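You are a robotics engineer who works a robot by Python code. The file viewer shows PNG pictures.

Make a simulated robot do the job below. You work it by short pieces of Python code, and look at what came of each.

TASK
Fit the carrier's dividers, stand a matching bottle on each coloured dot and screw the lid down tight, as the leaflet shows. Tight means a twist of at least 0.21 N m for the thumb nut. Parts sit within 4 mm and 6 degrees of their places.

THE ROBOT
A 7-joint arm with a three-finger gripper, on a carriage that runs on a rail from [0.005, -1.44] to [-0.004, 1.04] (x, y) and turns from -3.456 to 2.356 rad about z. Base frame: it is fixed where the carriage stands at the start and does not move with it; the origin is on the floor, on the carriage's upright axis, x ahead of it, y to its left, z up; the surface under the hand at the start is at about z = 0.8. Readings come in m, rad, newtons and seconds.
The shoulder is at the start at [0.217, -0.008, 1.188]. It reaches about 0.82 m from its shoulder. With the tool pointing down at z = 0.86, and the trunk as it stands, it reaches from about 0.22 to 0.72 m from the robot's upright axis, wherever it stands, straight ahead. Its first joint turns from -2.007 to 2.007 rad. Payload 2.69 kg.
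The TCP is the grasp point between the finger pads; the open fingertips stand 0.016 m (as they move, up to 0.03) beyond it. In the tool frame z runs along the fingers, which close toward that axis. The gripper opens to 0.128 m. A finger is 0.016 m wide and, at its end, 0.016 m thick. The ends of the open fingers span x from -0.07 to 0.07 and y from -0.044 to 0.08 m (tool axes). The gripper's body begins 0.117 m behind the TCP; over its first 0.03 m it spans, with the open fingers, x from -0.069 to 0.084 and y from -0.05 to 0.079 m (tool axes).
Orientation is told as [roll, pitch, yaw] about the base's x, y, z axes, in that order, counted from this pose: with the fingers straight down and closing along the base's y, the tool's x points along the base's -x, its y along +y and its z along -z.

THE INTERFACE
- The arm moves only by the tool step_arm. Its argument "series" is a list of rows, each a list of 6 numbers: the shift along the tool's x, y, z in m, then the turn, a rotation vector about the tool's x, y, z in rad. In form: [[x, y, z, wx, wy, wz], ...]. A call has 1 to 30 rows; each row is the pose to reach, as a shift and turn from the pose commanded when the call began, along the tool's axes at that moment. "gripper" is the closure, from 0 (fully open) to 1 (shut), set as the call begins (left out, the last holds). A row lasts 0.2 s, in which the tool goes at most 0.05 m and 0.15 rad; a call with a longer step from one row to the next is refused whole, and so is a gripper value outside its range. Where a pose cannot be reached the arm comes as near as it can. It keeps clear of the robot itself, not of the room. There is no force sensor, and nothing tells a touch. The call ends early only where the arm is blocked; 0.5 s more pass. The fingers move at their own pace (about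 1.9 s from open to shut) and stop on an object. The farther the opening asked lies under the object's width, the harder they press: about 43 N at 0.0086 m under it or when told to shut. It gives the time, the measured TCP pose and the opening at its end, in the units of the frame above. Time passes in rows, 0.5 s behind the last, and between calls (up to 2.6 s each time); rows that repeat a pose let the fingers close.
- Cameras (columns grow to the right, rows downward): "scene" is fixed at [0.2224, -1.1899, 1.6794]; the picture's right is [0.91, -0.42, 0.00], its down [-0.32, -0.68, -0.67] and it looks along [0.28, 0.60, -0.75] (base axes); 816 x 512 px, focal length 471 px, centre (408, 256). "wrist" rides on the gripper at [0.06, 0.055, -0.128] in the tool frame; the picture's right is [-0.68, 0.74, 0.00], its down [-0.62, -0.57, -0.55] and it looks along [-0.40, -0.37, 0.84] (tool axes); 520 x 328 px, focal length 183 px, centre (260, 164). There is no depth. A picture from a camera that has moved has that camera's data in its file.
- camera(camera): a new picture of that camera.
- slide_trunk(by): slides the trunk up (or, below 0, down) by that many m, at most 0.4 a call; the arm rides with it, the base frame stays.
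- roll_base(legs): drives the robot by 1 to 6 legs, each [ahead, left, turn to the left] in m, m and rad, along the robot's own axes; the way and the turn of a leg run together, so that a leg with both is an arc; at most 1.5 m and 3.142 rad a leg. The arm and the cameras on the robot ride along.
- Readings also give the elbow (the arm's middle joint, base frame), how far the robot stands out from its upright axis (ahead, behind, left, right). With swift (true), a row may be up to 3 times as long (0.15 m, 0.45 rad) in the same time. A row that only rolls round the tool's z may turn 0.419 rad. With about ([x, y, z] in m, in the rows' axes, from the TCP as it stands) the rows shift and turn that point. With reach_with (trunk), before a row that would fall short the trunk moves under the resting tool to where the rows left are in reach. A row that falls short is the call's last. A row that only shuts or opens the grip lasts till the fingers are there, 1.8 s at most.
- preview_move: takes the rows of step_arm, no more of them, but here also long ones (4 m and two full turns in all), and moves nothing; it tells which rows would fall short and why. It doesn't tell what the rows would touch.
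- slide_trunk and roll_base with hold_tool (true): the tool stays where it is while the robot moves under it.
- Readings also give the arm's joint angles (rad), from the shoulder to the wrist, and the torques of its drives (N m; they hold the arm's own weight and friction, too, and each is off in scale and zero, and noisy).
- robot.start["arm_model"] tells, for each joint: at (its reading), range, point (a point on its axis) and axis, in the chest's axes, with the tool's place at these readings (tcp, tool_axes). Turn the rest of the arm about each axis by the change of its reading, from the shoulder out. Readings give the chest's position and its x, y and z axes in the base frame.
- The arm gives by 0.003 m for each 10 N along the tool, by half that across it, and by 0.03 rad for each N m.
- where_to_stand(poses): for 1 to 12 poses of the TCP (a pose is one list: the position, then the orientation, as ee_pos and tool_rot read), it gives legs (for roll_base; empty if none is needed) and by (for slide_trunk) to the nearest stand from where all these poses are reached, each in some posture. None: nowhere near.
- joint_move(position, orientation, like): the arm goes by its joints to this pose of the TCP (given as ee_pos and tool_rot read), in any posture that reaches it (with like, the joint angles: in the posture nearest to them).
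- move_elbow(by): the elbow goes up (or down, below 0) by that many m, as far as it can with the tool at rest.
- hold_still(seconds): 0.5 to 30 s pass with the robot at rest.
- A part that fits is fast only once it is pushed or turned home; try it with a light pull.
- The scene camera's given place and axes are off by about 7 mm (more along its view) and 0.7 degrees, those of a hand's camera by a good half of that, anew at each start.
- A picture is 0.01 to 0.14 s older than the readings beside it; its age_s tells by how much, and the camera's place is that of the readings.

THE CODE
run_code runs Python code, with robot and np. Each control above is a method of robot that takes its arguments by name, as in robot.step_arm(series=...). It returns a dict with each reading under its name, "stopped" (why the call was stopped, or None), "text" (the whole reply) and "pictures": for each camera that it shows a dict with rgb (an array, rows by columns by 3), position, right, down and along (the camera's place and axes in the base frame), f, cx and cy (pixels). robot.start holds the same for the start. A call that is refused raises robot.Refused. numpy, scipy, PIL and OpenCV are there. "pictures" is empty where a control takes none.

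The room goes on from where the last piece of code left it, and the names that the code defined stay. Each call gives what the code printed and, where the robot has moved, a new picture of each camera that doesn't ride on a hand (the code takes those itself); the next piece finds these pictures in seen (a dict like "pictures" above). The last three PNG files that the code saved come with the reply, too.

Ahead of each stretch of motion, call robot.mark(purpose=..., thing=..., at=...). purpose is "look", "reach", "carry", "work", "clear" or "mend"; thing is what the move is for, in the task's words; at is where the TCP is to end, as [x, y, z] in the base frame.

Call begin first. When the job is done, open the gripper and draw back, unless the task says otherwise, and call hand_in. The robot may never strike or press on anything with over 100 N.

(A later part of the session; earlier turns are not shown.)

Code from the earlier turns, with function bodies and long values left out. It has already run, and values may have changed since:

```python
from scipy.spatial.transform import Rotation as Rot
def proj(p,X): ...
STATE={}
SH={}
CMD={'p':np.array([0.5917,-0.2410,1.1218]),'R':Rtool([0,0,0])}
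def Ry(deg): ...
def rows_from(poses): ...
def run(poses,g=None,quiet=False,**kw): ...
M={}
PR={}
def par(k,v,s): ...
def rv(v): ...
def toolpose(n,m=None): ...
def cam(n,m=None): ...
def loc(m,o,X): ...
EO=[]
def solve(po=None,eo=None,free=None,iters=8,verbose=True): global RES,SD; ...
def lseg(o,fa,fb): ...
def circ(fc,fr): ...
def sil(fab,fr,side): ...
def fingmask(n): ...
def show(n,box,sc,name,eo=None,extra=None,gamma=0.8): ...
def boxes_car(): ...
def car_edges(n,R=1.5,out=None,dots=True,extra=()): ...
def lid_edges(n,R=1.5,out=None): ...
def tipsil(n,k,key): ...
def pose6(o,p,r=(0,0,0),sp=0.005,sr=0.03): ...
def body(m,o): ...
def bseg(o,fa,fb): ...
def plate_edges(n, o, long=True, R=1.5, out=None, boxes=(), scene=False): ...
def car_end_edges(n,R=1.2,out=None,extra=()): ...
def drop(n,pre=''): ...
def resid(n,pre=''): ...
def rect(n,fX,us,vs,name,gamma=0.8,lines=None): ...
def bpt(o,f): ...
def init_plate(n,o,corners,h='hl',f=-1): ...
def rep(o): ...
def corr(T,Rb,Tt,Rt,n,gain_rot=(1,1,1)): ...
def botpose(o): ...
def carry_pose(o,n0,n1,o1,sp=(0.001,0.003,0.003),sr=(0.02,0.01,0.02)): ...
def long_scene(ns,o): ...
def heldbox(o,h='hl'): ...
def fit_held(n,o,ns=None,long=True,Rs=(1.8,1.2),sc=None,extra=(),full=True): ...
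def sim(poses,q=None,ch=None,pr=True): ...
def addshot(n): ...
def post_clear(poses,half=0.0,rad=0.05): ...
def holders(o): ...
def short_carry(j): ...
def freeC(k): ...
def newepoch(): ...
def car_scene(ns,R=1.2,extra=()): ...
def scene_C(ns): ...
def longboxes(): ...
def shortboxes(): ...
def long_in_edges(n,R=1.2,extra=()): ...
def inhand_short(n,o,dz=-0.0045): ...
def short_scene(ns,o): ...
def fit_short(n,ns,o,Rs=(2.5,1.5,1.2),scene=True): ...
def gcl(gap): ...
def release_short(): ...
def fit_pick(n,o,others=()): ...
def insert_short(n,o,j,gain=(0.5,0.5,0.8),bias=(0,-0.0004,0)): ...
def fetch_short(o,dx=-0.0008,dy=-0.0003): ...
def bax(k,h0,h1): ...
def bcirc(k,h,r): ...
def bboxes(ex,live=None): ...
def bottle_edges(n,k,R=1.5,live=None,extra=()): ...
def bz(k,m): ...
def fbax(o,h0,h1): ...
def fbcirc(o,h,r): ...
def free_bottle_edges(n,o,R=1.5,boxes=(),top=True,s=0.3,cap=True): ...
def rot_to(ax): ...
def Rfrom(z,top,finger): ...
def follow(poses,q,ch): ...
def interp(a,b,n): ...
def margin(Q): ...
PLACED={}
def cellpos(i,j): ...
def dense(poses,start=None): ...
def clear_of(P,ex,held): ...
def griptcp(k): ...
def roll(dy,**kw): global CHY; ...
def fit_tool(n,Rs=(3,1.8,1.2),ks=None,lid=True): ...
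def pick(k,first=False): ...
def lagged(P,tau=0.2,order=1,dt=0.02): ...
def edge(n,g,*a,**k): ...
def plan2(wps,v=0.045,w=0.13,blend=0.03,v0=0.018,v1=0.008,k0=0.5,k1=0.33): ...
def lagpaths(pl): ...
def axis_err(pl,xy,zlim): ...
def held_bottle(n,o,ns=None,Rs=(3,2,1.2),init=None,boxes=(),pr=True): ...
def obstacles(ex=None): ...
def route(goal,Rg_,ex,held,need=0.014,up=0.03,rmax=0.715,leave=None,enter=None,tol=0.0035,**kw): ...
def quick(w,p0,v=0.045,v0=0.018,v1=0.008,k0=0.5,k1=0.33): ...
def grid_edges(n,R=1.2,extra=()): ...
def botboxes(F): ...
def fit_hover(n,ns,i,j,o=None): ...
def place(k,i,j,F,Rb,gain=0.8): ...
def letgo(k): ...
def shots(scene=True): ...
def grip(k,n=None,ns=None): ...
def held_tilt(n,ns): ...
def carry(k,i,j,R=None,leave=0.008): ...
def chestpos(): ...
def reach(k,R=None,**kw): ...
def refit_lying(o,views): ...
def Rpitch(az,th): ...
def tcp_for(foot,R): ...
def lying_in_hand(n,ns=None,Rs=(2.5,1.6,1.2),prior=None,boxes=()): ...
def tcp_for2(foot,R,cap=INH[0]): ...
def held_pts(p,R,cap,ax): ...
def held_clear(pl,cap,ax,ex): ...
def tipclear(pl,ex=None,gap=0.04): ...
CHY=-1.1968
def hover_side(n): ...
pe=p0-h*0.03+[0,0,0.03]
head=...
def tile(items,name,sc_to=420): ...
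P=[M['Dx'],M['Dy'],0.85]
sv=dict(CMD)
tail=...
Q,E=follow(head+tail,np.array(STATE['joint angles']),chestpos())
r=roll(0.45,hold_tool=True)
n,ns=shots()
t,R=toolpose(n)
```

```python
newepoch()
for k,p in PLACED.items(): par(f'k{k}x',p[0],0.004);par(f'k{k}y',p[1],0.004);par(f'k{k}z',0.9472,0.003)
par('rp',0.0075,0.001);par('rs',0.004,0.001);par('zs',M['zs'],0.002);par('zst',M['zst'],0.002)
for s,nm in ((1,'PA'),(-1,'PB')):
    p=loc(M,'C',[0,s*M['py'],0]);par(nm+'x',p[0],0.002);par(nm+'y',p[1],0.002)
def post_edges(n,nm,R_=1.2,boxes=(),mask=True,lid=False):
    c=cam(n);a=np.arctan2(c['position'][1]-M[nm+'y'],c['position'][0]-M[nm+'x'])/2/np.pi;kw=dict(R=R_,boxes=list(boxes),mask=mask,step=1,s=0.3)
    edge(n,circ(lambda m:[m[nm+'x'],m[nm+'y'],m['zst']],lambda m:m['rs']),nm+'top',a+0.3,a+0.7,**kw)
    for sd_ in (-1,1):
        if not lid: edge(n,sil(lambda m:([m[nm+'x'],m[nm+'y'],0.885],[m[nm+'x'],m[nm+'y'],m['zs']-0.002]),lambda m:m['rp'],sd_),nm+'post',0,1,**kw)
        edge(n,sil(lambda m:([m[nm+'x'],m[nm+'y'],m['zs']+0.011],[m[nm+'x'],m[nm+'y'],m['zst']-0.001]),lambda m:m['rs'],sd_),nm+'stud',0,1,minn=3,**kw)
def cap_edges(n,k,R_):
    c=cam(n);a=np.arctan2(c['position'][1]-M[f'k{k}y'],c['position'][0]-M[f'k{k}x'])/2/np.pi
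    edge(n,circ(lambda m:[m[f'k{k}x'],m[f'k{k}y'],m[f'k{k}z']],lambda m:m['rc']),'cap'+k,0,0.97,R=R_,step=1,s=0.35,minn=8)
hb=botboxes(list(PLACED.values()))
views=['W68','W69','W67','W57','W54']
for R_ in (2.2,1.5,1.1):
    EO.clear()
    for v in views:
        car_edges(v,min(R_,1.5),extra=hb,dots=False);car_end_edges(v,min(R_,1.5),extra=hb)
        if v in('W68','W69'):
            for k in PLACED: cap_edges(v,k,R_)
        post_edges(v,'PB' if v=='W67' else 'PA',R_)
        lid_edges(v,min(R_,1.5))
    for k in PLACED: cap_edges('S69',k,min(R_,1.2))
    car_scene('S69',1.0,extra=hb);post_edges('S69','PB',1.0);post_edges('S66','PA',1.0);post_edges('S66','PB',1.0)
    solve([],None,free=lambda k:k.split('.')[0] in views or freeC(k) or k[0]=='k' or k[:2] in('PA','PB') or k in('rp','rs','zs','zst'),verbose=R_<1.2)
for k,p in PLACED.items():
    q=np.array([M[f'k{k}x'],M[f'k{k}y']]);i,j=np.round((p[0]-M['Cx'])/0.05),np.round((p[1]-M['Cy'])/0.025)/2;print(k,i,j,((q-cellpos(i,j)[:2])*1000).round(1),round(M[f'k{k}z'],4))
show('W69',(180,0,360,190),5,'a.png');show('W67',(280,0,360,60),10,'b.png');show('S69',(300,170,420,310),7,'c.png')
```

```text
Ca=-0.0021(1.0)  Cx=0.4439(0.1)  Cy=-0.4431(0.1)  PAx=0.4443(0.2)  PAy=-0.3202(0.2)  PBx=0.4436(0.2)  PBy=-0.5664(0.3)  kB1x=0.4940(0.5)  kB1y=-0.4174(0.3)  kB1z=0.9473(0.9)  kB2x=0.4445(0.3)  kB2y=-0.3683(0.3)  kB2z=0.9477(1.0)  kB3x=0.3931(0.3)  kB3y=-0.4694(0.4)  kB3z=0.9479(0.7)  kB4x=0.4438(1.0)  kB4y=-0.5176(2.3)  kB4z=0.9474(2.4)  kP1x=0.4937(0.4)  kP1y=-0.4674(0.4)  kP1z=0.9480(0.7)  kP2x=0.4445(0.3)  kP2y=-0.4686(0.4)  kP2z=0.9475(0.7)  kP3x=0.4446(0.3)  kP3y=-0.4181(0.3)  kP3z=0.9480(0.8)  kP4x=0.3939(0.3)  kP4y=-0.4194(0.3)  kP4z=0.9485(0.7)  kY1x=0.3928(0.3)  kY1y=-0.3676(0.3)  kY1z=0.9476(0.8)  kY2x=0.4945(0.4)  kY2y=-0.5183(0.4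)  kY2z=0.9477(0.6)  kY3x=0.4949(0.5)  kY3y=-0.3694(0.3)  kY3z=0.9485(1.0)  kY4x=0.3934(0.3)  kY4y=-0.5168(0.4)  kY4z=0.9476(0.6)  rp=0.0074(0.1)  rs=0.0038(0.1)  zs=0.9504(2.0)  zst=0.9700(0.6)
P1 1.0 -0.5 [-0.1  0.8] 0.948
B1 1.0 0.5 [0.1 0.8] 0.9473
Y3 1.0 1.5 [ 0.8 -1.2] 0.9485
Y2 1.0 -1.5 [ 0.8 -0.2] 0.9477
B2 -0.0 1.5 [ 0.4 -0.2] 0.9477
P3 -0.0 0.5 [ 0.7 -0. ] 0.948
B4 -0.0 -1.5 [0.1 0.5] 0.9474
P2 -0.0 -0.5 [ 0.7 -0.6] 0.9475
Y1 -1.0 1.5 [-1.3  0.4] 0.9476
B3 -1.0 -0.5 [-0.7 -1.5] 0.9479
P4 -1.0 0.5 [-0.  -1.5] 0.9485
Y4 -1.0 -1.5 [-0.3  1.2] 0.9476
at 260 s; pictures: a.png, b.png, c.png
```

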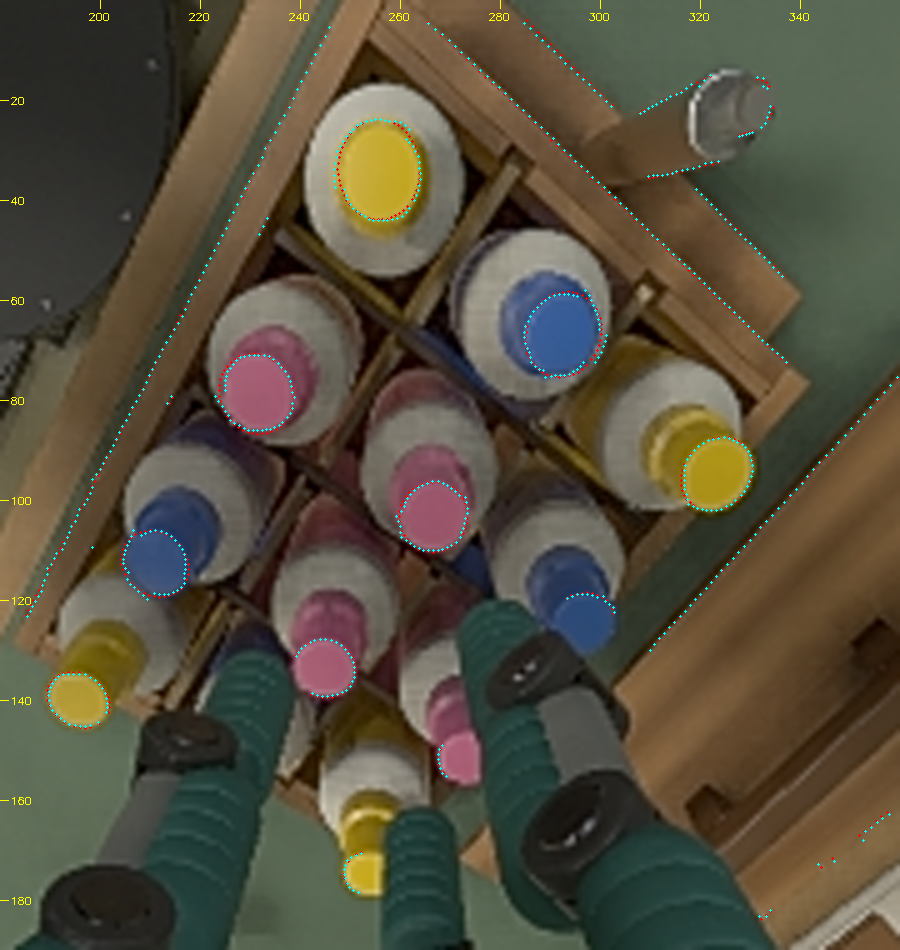

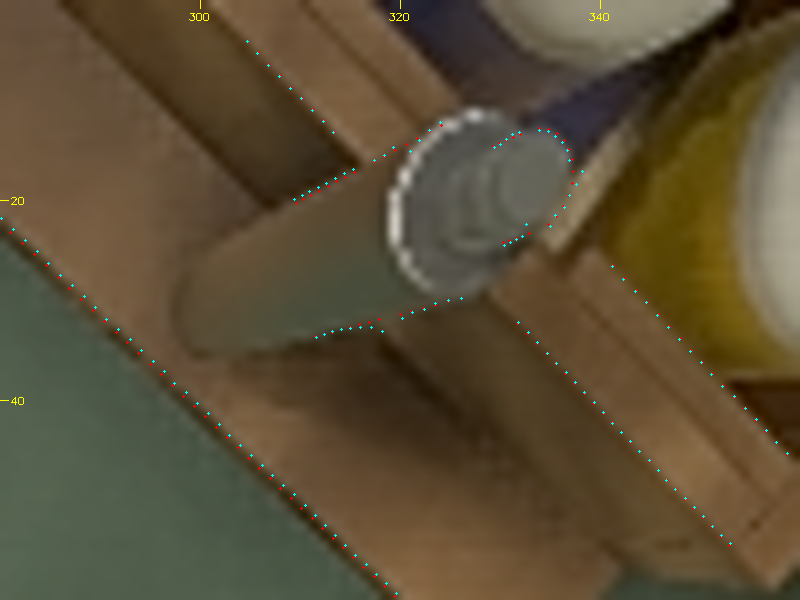

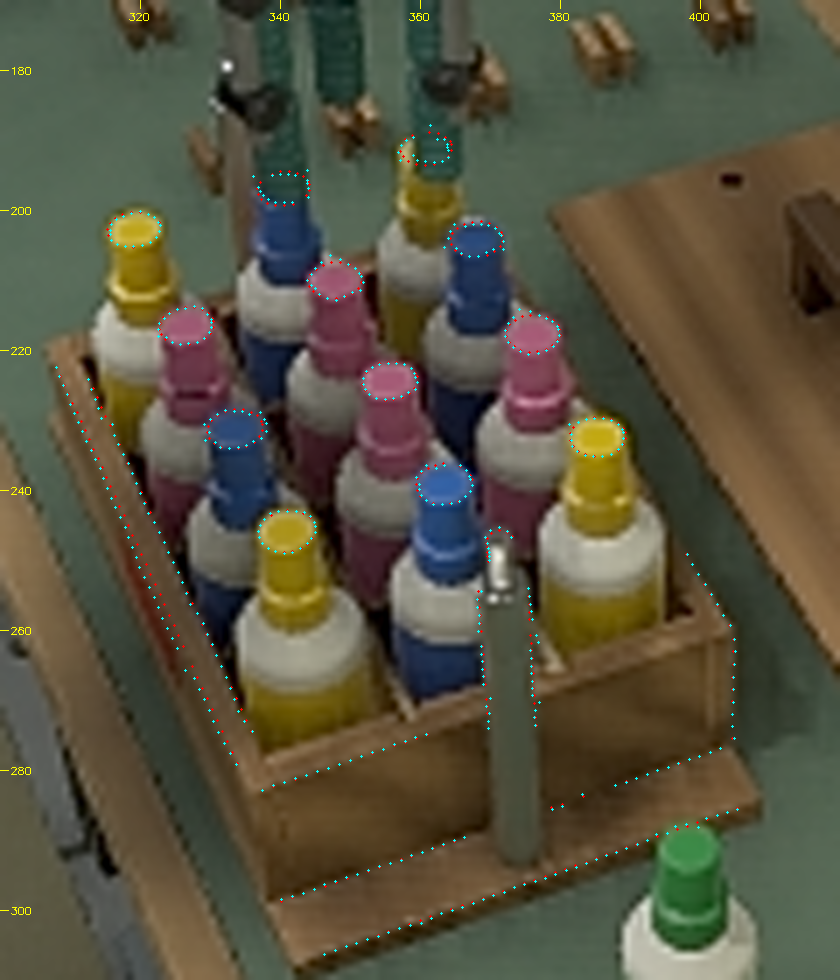

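```python
for s in (1,-1):
    P=loc(M,'D',[0,s*0.123,M['lz']]);L=[]
    for n_ in SH:
        c_=cam(n_);d=np.array(P)-c_['position'];z=d@c_['along'];uv=proj(c_,np.array([P]))[0]
        if n_[0]=='W' and z>0 and 10<uv[0]<510 and 10<uv[1]<318 and not fingmask(n_)[int(uv[1]),int(uv[0])]: L.append((round(float(z),3),n_))
    L.sort();print(L[:14]);tile([(n_,P,0.016) for z,n_ in L[:9]],'a.png' if s>0 else 'b.png',300)
```

```text
[(0.189, 'W8'), (0.217, 'W3'), (0.241, 'W20'), (0.245, 'W11'), (0.26, 'W54'), (0.272, 'W58'), (0.273, 'W2'), (0.275, 'W44'), (0.28, 'W6'), (0.28, 'W7'), (0.283, 'W23'), (0.283, 'W24'), (0.283, 'W25'), (0.287, 'W57')]
[(0.142, 'W46'), (0.142, 'W47'), (0.178, 'W45'), (0.19, 'W48'), (0.191, 'W42'), (0.207, 'W13'), (0.217, 'W32'), (0.225, 'W21'), (0.235, 'W16'), (0.253, 'W27'), (0.259, 'W12'), (0.261, 'W19'), (0.284, 'W15'), (0.303, 'W2')]
at 260 s; pictures: a.png, b.png
```

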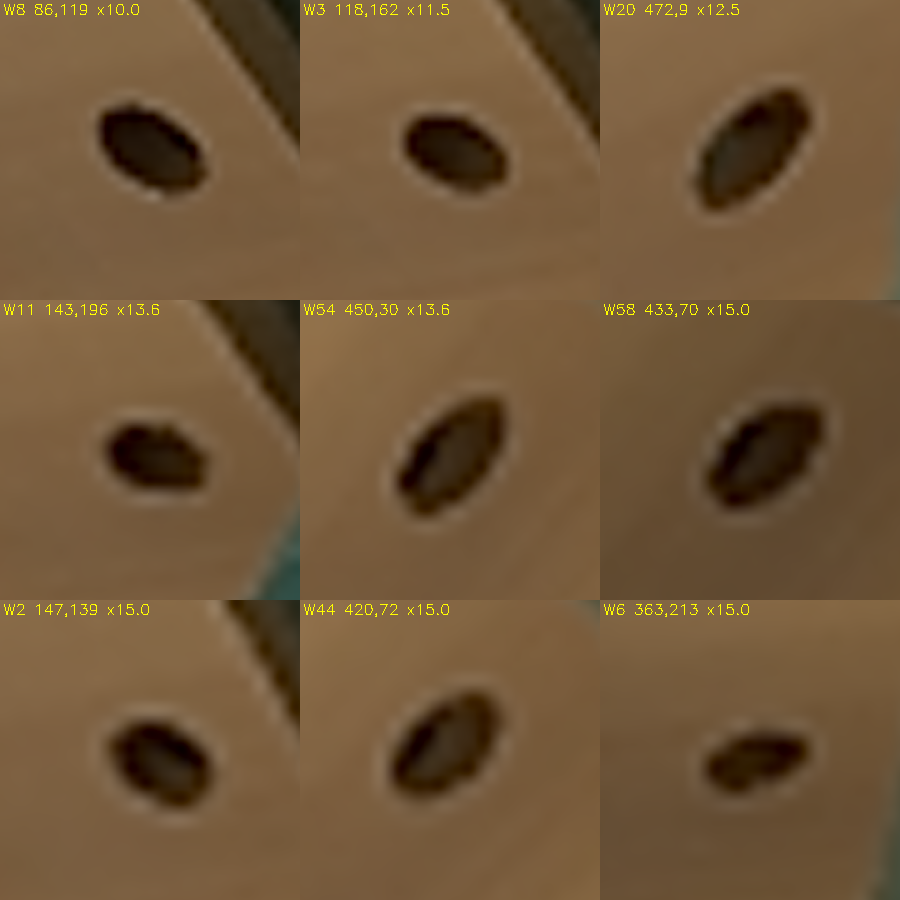

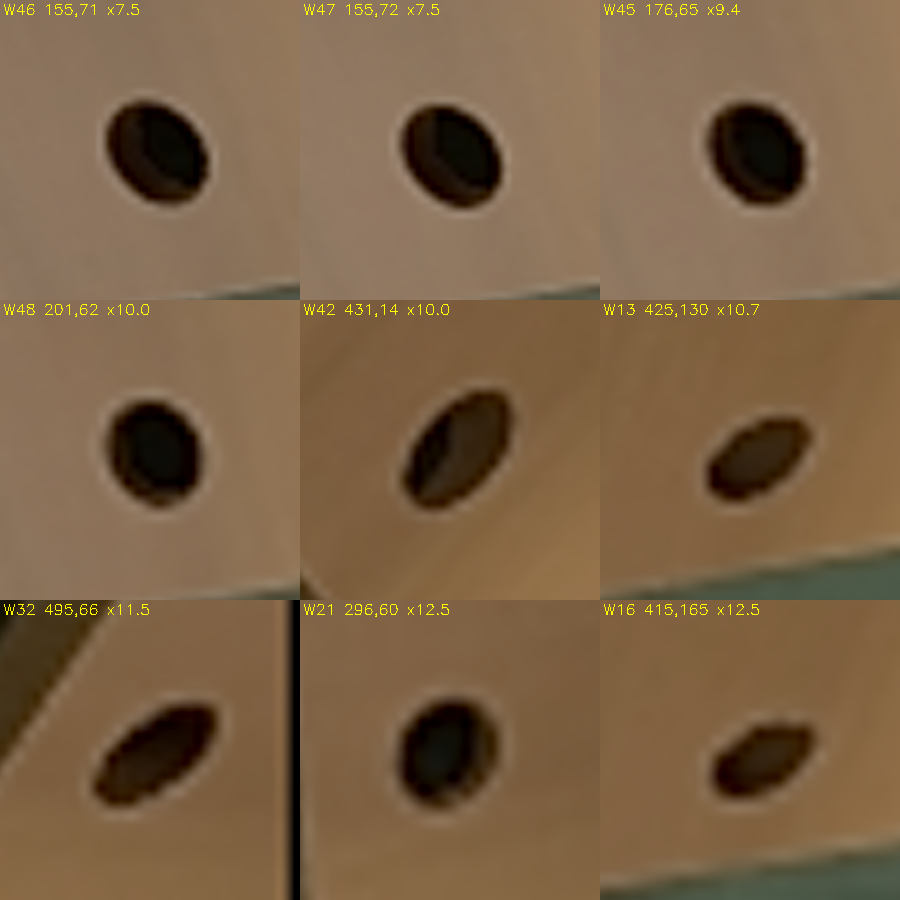

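```python
newepoch()
for k,v,s in (('hyA',0.123,0.002),('hyB',-0.123,0.002),('hxA',0,0.002),('hxB',0,0.002),('rh',0.005,0.001),('hw',0.008,0.003),('hL',0.055,0.01),('hz',0.872,0.01),('hzb',0.858,0.01),('lzb',0.820,0.005),('hx0',0,0.002),('hy0',0,0.002)): par(k,v,s)
for k in ('lhx','lhy','lz'): PR[k]=(M[k],0.001)
for k in ('Dx','Dy'): PR[k]=(M[k],0.001)
# handle corners by hand for a first guess
def tl(x0,y0,s,px,py,col,row,S=420): return (x0+(px-col*S)/s, y0+(py-row*S)/s)
obs={'far,-y top':[('W18',tl(359,55,3.6,1080,797,2,1)),('W15',tl(362,1,3.1,236,801,0,1)),('W14',tl(25,189,3.1,78,702,0,1))],
     'far,+y top':[('W18',tl(359,55,3.6,1188,445,2,1)),('W3',tl(-37,140,3.3,733,669,1,1)),('W2',tl(25,123,4.2,752,1077,1,2))],
     'near,-y bot':[('W18',tl(359,55,3.6,1008,784,2,1)),('W19',tl(386,57,2.7,575,352,1,0)),('W16',tl(398,-11,2.3,148,364,0,0))]}
for k,o in obs.items():
    A=np.zeros((3,3));b=np.zeros(3)
    for n_,uv in o:
        c_=cam(n_);d=c_['along']+c_['right']*(uv[0]-c_['cx'])/c_['f']+c_['down']*(uv[1]-c_['cy'])/c_['f'];d/=np.linalg.norm(d);Pm=np.eye(3)-np.outer(d,d);A+=Pm;b+=Pm@c_['position']
    X=np.linalg.solve(A,b);print(k,(X-[M['Dx'],M['Dy'],0]).round(4))
```

```text
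far,-y top [ 0.0074 -0.0563  0.8723]
far,+y top [0.008  0.0588 0.8703]
near,-y bot [-0.0125 -0.0535  0.8635]
at 260 s; pictures: none, as the robot has not moved
```

```python
for k,v,s in (('hw',0.008,0.002),('hL',0.057,0.003),('hz',0.8715,0.003),('hzb',0.858,0.004)): par(k,v,s)
def hole_edges(n,R_,which='AB'):
    for w in which: edge(n,circ(lambda m,w=w:loc(m,'D',[m['hx'+w],m['hy'+w],m['lz']]),lambda m:m['rh']),'hole'+w,0,0.97,R=R_,step=1,s=0.25,minn=10,thr=12)
def handle_edges(n,R_):
    c_=cam(n);L=lambda sx,z:lseg('D',lambda m:[m['hx0']+sx*m['hw'],m['hy0']-m['hL'],m[z]],lambda m:[m['hx0']+sx*m['hw'],m['hy0']+m['hL'],m[z]])
    sx=np.sign(c_['position'][0]-M['Dx'])
    edge(n,L(-sx,'hz'),'hfar',R=R_,s=0.4)
    if abs(c_['position'][0]-M['Dx'])>0.03:
        edge(n,L(sx,'hzb'),'hnearb',0.2,0.8,R=R_,s=0.4);edge(n,L(sx,'hz'),'hneart',R=R_,s=0.8)
    else: edge(n,L(sx,'hz'),'hneart',R=R_,s=0.4)
    for sy in (1,-1):
        if sy*(c_['position'][1]-M['Dy'])<M['hL']: edge(n,lseg('D',lambda m,sy=sy:[m['hx0']-m['hw'],m['hy0']+sy*m['hL'],m['hz']],lambda m,sy=sy:[m['hx0']+m['hw'],m['hy0']+sy*m['hL'],m['hz']]),'hend',0.15,0.85,R=R_,s=0.4,step=1)
vA=['W8','W3','W20','W11','W54','W58','W2','W44','W69'];vB=['W46','W45','W48','W42','W13','W21','W16','W19','W67'];vH=['W16','W19','W21','W15','W3','W18','W20','W2','W11','W14','W27','W1']
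allv=sorted(set(vA+vB+vH))
for R_ in (2.5,1.6,1.2):
    EO.clear()
    for v in allv:
        lid_edges(v,min(R_,1.5))
        if v in vA: hole_edges(v,R_,'A')
        if v in vB: hole_edges(v,R_,'B')
        if v in vH: handle_edges(v,R_)
    for v in ('W3','W11','W14','W2','W8'):
        edge(v,lseg('D',lambda m:[-m['lhx'],-m['lhy'],m['lzb']],lambda m:[-m['lhx'],m['lhy'],m['lzb']]),'lb',R=R_,boxes=boxes_car(),s=0.4)
    solve([],None,free=lambda k:k.split('.')[0] in allv or k in('Dx','Dy','Da','lhx','lhy','lz','lzb','hyA','hyB','hxA','hxB','rh','hw','hL','hz','hzb','hx0','hy0'),verbose=R_<1.5)
show('W18',(370,50,480,180),7,'a.png');show('W3',(0,100,200,260),5,'b.png')
```

```text
Da=0.0029(0.7)  Dx=0.6415(0.2)  Dy=-0.4226(0.2)  hL=0.0590(0.3)  hw=0.0082(0.1)  hx0=-0.0001(0.2)  hxA=0.0000(0.1)  hxB=0.0000(0.1)  hy0=-0.0000(0.2)  hyA=0.1230(0.2)  hyB=-0.1230(0.2)  hz=0.8715(0.3)  hzb=0.8577(0.3)  lhx=0.0719(0.1)  lhy=0.1380(0.1)  lz=0.8283(0.2)  lzb=0.8281(0.5)  rh=0.0049(0.0)
at 260 s; pictures: a.png, b.png
```

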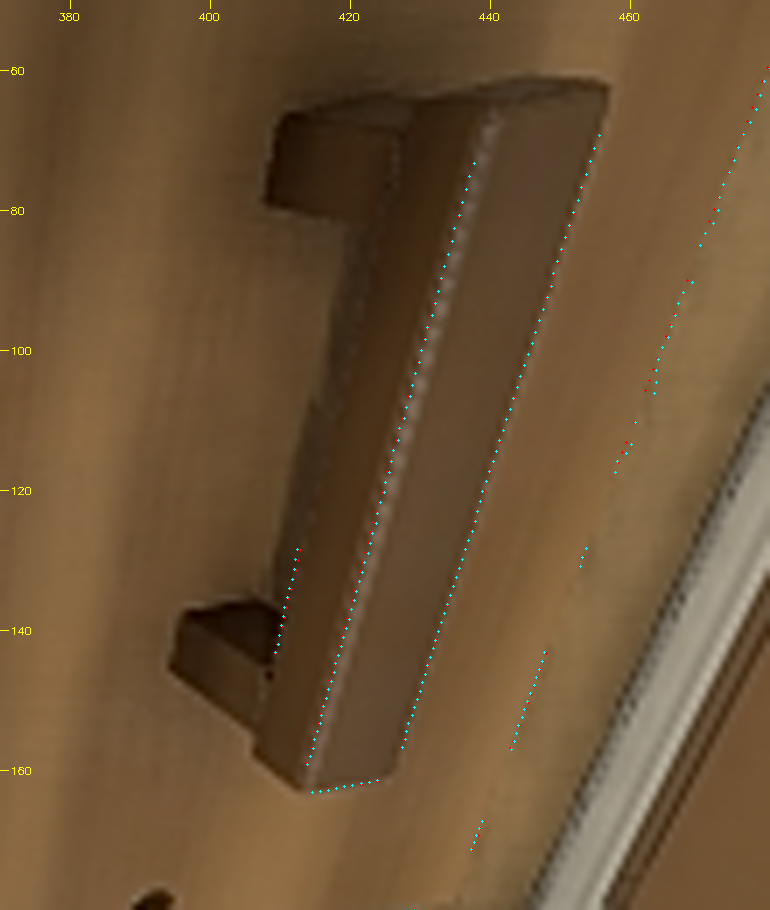

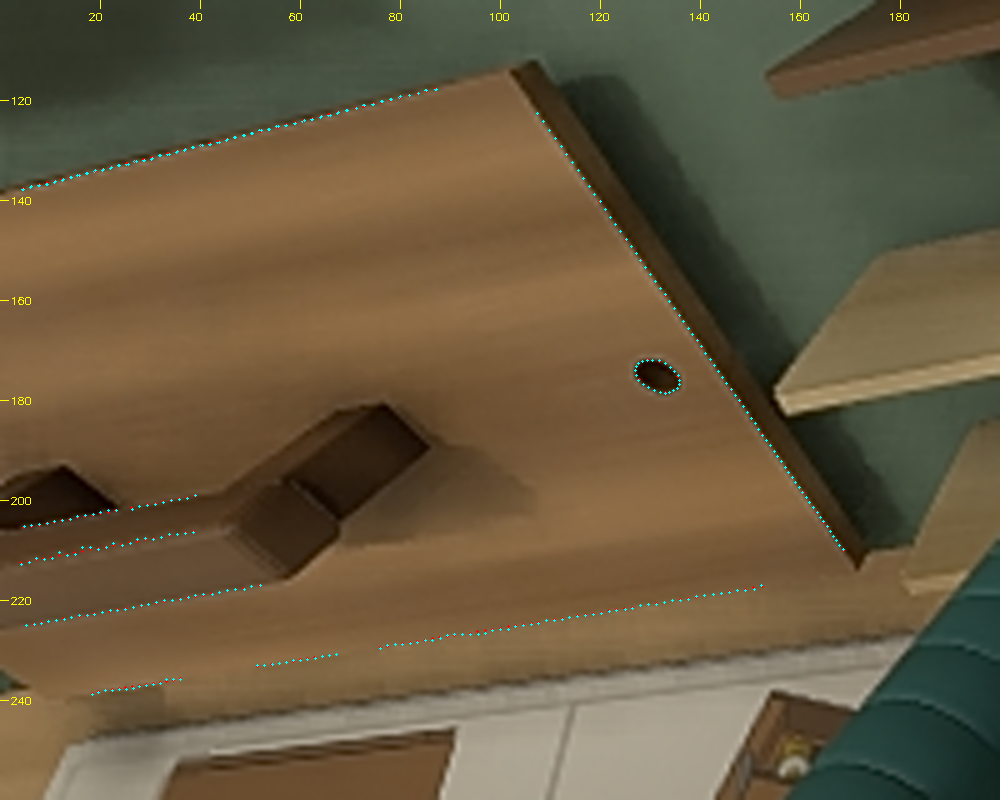

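```python
par('lzb',0.820,0.004);keep=list(EO)
for R_ in (2.5,1.5):
    EO.clear()
    for v in ('W3','W11','W14','W2','W8'):
        edge(v,lseg('D',lambda m:[-m['lhx'],m['lhy'],m['lzb']],lambda m:[m['lhx'],m['lhy'],m['lzb']]),'lb',R=R_,s=0.4)
    solve([],None,free=lambda k:k=='lzb')
tile([('W8',loc(M,'D',[0,0.138,0.82]),0.09),('W14',loc(M,'D',[0,0.138,0.82]),0.09),('S69',loc(M,'D',[0,-0.1,0.82]),0.10),('W66',loc(M,'D',[0,-0.138,0.82]),0.1),('W65',loc(M,'D',[0,-0.138,0.82]),0.1),('W46',loc(M,'D',[0,-0.12,0.82]),0.09)],'a.png')
show('W69',(330,110,520,260),6,'b.png',eo=[]);show('W67',(380,90,520,250),6,'c.png',eo=[])
```

```text
lzb=0.8206(0.2)
lzb=0.8206(0.2)
at 260 s; pictures: a.png, b.png, c.png
```

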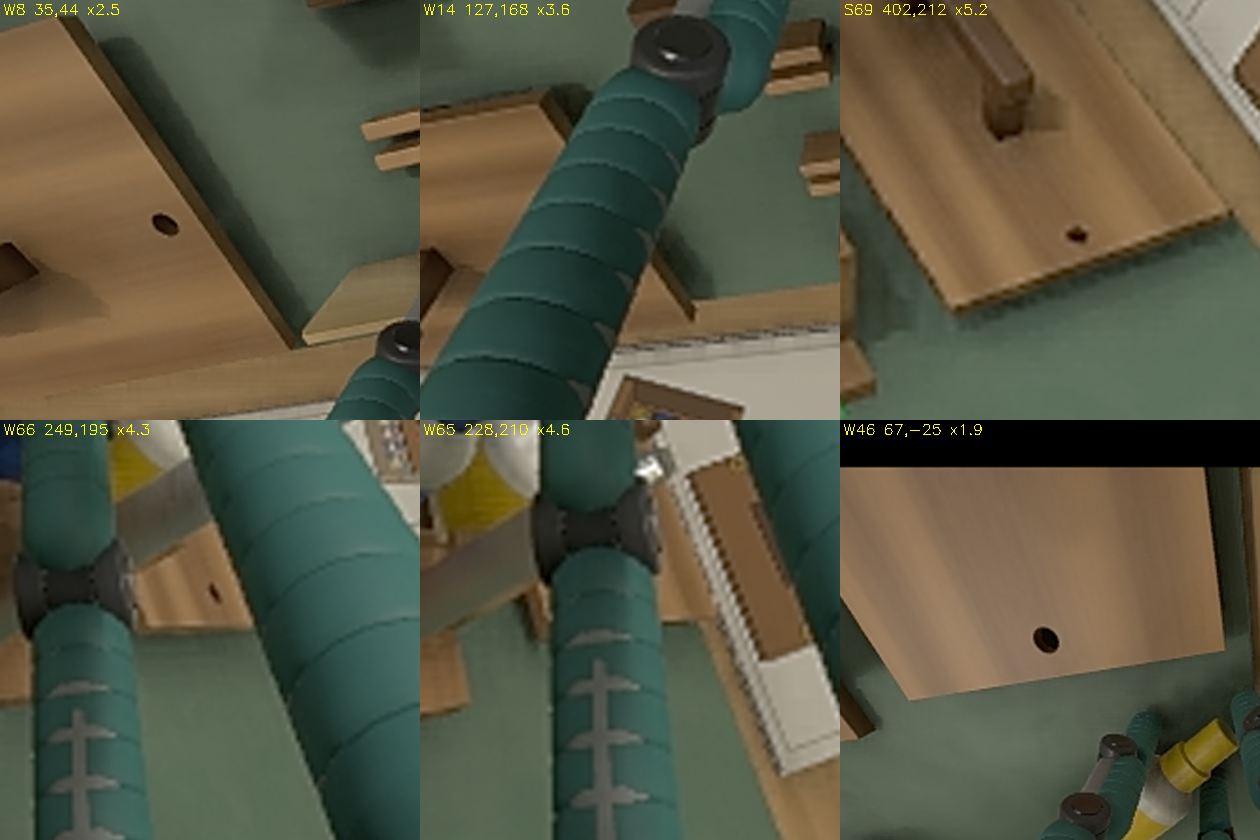

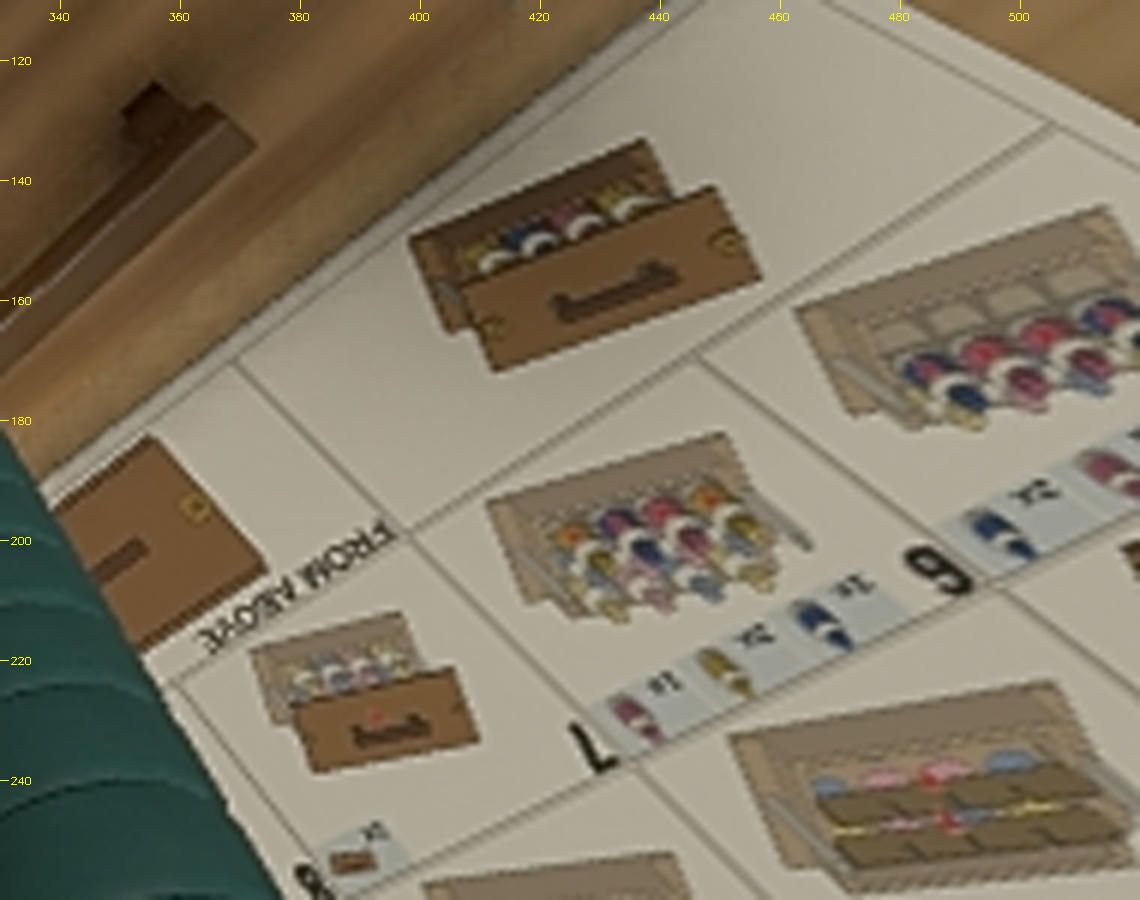

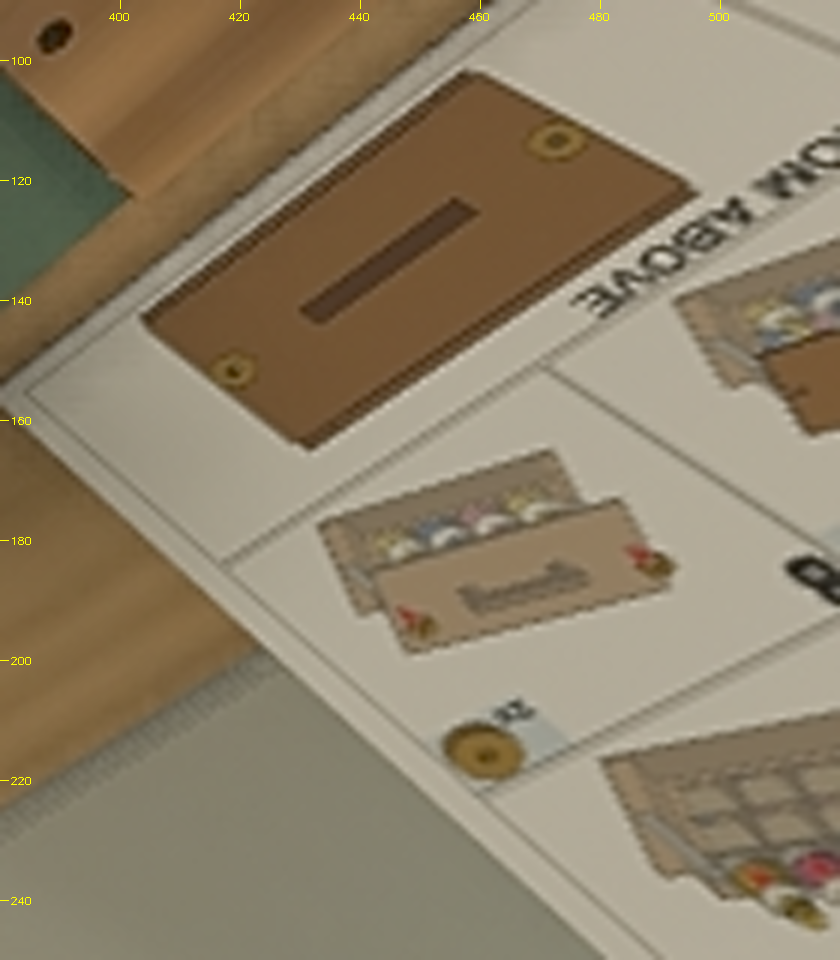

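```python
RL=Ry(30+np.degrees(M['Da']));gL=np.array([M['Dx']-0.0054+0.001,M['Dy'],0.877])
pl=plan2([(np.array([0.56,-0.43,1.045]),Ry(12)),(np.r_[gL[:2],0.975],RL),(gL,RL)],v=0.045,w=0.13,blend=0.03)
Q,E=follow(pl,np.array(STATE['joint angles']),chestpos());print(len(pl),E,margin(Q).round(2),Q[-1].round(2),tipclear(pl,None,0.05).round(3))
t=robot.preview_move(series=rows_from(pl))['text'];print(t);assert t.startswith('every row')
robot.mark(purpose='reach',thing='lid',at=list(gL))
r=run(pl,g=gcl(0.052))
n,ns=shots();show(n,(0,0,520,328),2,'a.png',eo=[])
```

```text
11 7.051574846964336e-06 [1.77 1.87 0.5  0.28 2.61 1.9  2.47] [ 0.16 -0.4   1.05  1.46 -0.19  0.73 -0.48] [0.072 0.071 0.07  0.07  0.071 0.086 0.103 0.098 0.095 0.092 0.091]
every row is in reach
t 262.8 pos [ 0.6351 -0.4216  0.875 ] rot [ 0.006 -0.001  0.53 ] gap 0.052 stop None
  q [ 0.154 -0.386  1.052  1.475 -0.175  0.716 -0.489] tau [  1.81  -0.09 -18.69  -4.69   0.42   0.    -0.05] base [0.0012, -0.5009, 0.004] chest [0.0016, -0.4987, 1.2138]
  err mm [-2.  1. -2.] mrad [5.7 2.2 3.5]
at 263 s; pictures: scene, a.png
```

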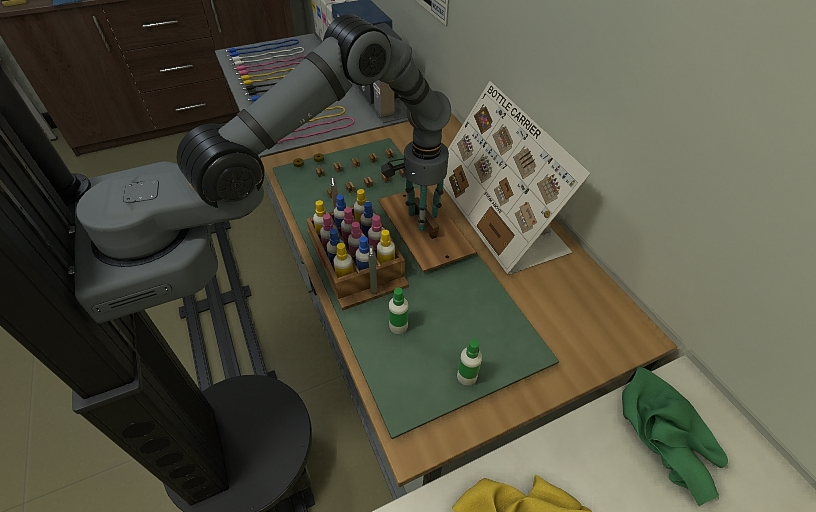

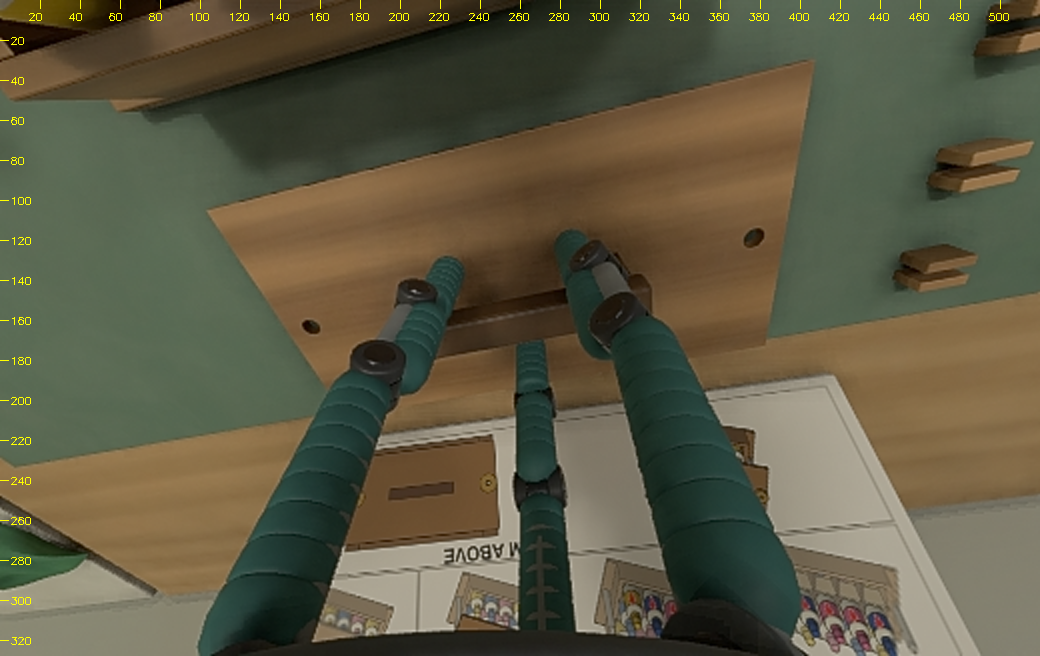

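```python
newepoch()
for R_ in (2.5,1.5,1.2):
    EO.clear();lid_edges(n,R_);hole_edges(n,R_);handle_edges(n,R_)
    solve([],None,free=lambda k:k.startswith(n+'.'),verbose=False)
t,R=toolpose(n);print('tool',t,'-cmd',(t-CMD['p'])*1000,Rot.from_matrix(R@CMD['R'].T).as_rotvec()*1000,'lid-tool',(np.array([M['Dx'],M['Dy'],M['hz']])-t)*1000);resid(n)
def bcirc(o,fc,fr):
    def f(m,c,t):
        T,R=body(m,o);return T+(np.array(fc(m),float)+fr(m)*np.c_[np.cos(2*np.pi*t),np.sin(2*np.pi*t),0*t])@R.T
    return f
def flid_edges(n,o,R_,holes='AB',boxes=()):
    # body frame: origin at the middle of the plate's top face
    for s in (-1,1):
        if n[0]=='W' or s<0: edge(n,bseg(o,lambda m,s=s:[s*m['lhx'],-m['lhy'],0],lambda m,s=s:[s*m['lhx'],m['lhy'],0]),f'{o}lx{s}',R=R_,s=0.35,boxes=boxes) if not(n[0]=='S') else None
        edge(n,bseg(o,lambda m,s=s:[-m['lhx'],s*m['lhy'],0],lambda m,s=s:[m['lhx'],s*m['lhy'],0]),f'{o}ly{s}',R=R_,s=0.35,boxes=boxes) if (n[0]=='W' or s<0) else None
    if n[0]=='S':
        edge(n,bseg(o,lambda m:[m['lhx'],-m['lhy'],0],lambda m:[m['lhx'],-0.02,0]),f'{o}lx1',R=R_,s=0.35,boxes=boxes)
        edge(n,bseg(o,lambda m:[-m['lhx'],-m['lhy'],0],lambda m:[-m['lhx'],m['lhy'],0]),f'{o}lx-1',R=R_,s=0.5,boxes=boxes)
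    for w in holes: edge(n,bcirc(o,lambda m,w=w:[m['hx'+w],m['hy'+w],0],lambda m:m['rh']),o+'hole'+w,0,0.97,R=R_,step=1,s=0.2,minn=8,thr=10)
def lid_in_hand(n,rel,Rs=(2.5,1.5,1.2),holes='AB'):
    t,R=toolpose(n);o='l'+n[1:];pose6(o,t+R@rel[0],Rot.from_matrix(R@rel[1]).as_rotvec(),0.002,0.03);keep=list(EO)
    for R_ in Rs:
        EO.clear();flid_edges(n,o,R_,holes);solve([],None,free=lambda k:k.startswith(o+'.'),verbose=False)
    T,Rb=body(M,o);EO[:0]=keep
    print(o,'centre',T,'rot mrad',(Rot.from_matrix(Rb).as_rotvec()*1000).round(1),'in hand',((RL@R.T@(T-t))*1000).round(1),(Rot.from_matrix(RL@R.T@Rb).as_rotvec()*1000).round(1))
    return T,Rb,(R.T@(T-t),R.T@Rb)
REL=(R.T@(np.array([M['Dx'],M['Dy'],M['lz']])-t),R.T@rv([0,0,M['Da']]))
T,Rb,REL=lid_in_hand(n,REL)
```

```text
tool [ 0.6353 -0.4217  0.8753] -cmd [-1.8836  0.8609 -1.7276] [5.7907 1.9289 3.1277] lid-tool [ 6.2836 -0.8609 -3.7634]
lx-1       n=120 med=+0.01 first=-0.18 last=+0.14 sd=0.17 at [242.  71.]
ly-1       n= 64 med=-0.05 first=-0.05 last=-0.23 sd=0.10 at [141. 162.]
lx1        n= 43 med=+0.12 first=+0.23 last=+0.11 sd=0.21 at [247. 196.]
ly1        n= 84 med=+0.04 first=-0.01 last=-0.01 sd=0.10 at [393. 117.]
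holeA      n= 29 med=-0.09 first=+0.09 last=-0.16 sd=0.13 at [378. 114.]
holeB      n= 23 med=+0.03 first=+0.02 last=+0.08 sd=0.06 at [154. 160.]
hfar       n= 26 med=-0.02 first=-0.05 last=+0.02 sd=0.09 at [244. 175.]
hnearb     n= 26 med=-0.19 first=-0.18 last=-0.16 sd=0.09 at [257. 149.]
hneart     n= 33 med=-0.40 first=-0.53 last=-0.40 sd=0.11 at [254. 157.]
l70 centre [ 0.6415 -0.4228  0.8284] rot mrad [2.1 2.3 4.3] in hand [  6.3  -1.3 -46.9] [-3.6  0.4  1.2]
at 263 s; pictures: none, as the robot has not moved
```

```python
p1=CMD['p']+[0.0009,-0.0005,0.0008]
r=run([(p1,RL)]*3,g=gcl(0.020))
n,ns=shots();T,Rb,REL=lid_in_hand(n,REL);show(n,(90,20,430,220),3,'a.png')
```

```text
t 263.7 pos [ 0.6359 -0.4221  0.8773] rot [ 0.006 -0.002  0.53 ] gap 0.0286 stop None
  q [ 0.154 -0.384  1.049  1.471 -0.176  0.721 -0.492] tau [  0.67   0.5  -17.85  -5.3    0.32   0.18  -0.13] base [0.0012, -0.5009, 0.004] chest [0.0019, -0.4992, 1.2133]
  err mm [-2.1  1.  -0.5] mrad [6.2 1.3 3.5]
l71 centre [ 0.6423 -0.4226  0.8286] rot mrad [1.7 2.4 5.7] in hand [  5.6  -0.5 -48.4] [-4.5  1.1  2.1]
at 264 s; pictures: scene, a.png
```

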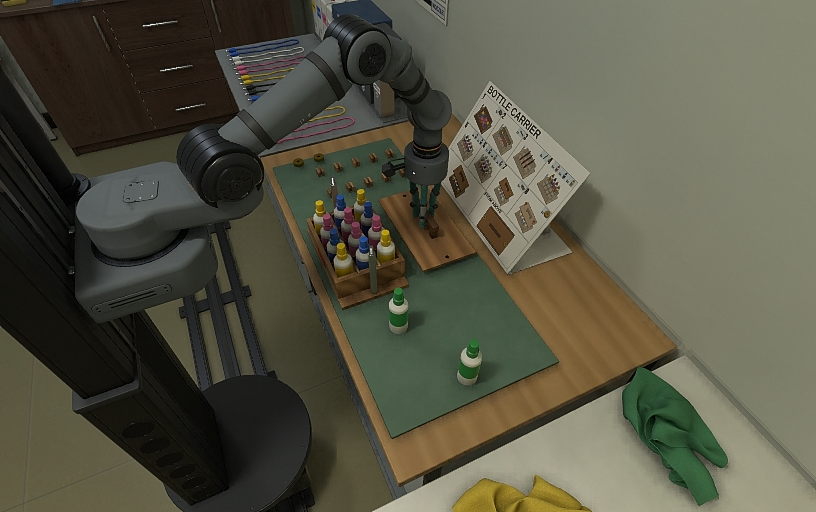

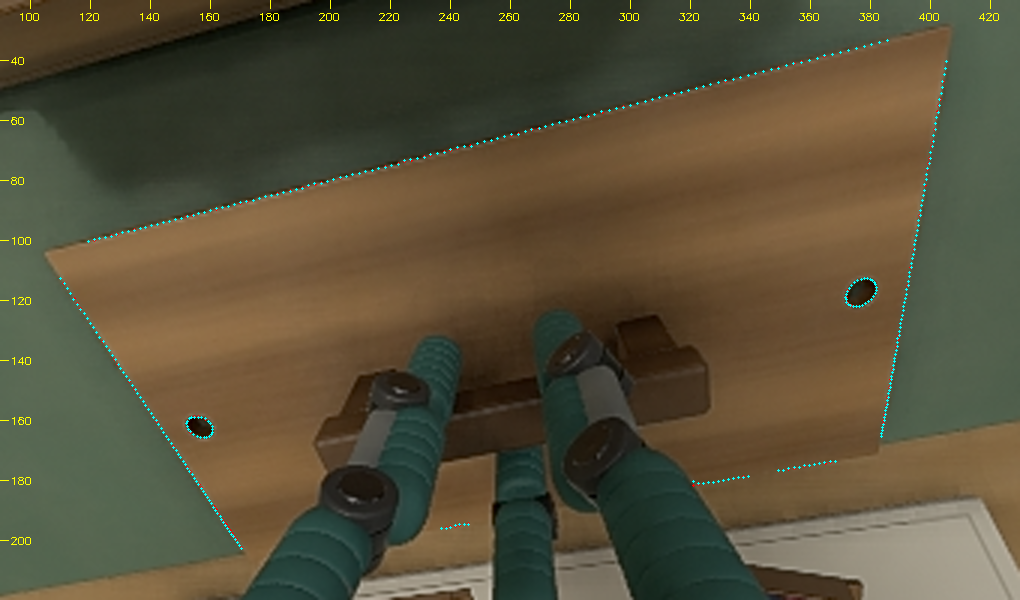

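```python
LC=np.array([(M['PAx']+M['PBx'])/2,(M['PAy']+M['PBy'])/2]);LA=-np.arctan2(M['PAx']-M['PBx'],M['PAy']-M['PBy']);print(LC,LA)
LA=(LA+M['Ca'])/2
Rc=rv([0,0,LA-0.005])@RL;gh=np.r_[LC-[0.0056,-0.0005]+[0.0012,-0.0005],1.042];p0=CMD['p'].copy()
pl=plan2([(np.r_[p0[:2],1.01],RL),(np.array([0.585,-0.43,1.068]),RL),(np.r_[gh[:2],1.066],Rc),(gh,Rc)],v=0.04,w=0.13,blend=0.025,v0=0.008)
for P in lagpaths(pl):
    a=P[P[:,0]<0.60];b=P[P[:,0]<0.525];print(a[:,2].min()-0.056-0.012,b[:,2].min()-0.056-0.012)
t=robot.preview_move(series=rows_from(pl))['text'];print(len(pl),t);assert t.startswith('every row')
robot.mark(purpose='carry',thing='lid',at=list(np.r_[gh[:2],M['zs']+0.056]))
r=run(pl)
n,ns=shots();T,Rb,REL=lid_in_hand(n,REL);show(n,(0,0,520,328),2,'a.png');show(ns,(290,150,490,320),5,'b.png')
```

```text
[ 0.444  -0.4433] -0.002614277998366191
0.974 0.974
0.9733121523927122 0.9740392127950421
14 every row is in reach
t 266.9 pos [ 0.4392 -0.4434  1.04  ] rot [0.004 0.001 0.521] gap 0.0273 stop None
  q [ 0.209 -0.581  0.148  2.384 -0.178  0.71  -0.335] tau [ 1.43  0.59 -9.   -5.77  0.29  0.17 -0.14] base [0.0012, -0.5009, 0.004] chest [0.0021, -0.4992, 1.2133]
  err mm [-0.4 -0.1 -2. ] mrad [3.  2.9 1.9]
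l72 centre [ 0.4446 -0.4438  0.9929] rot mrad [ 0.4  5.2 -0.7] in hand [  5.4  -0.7 -48.3] [-2.6  2.3  4.8]
at 267 s; pictures: scene, a.png, b.png
```

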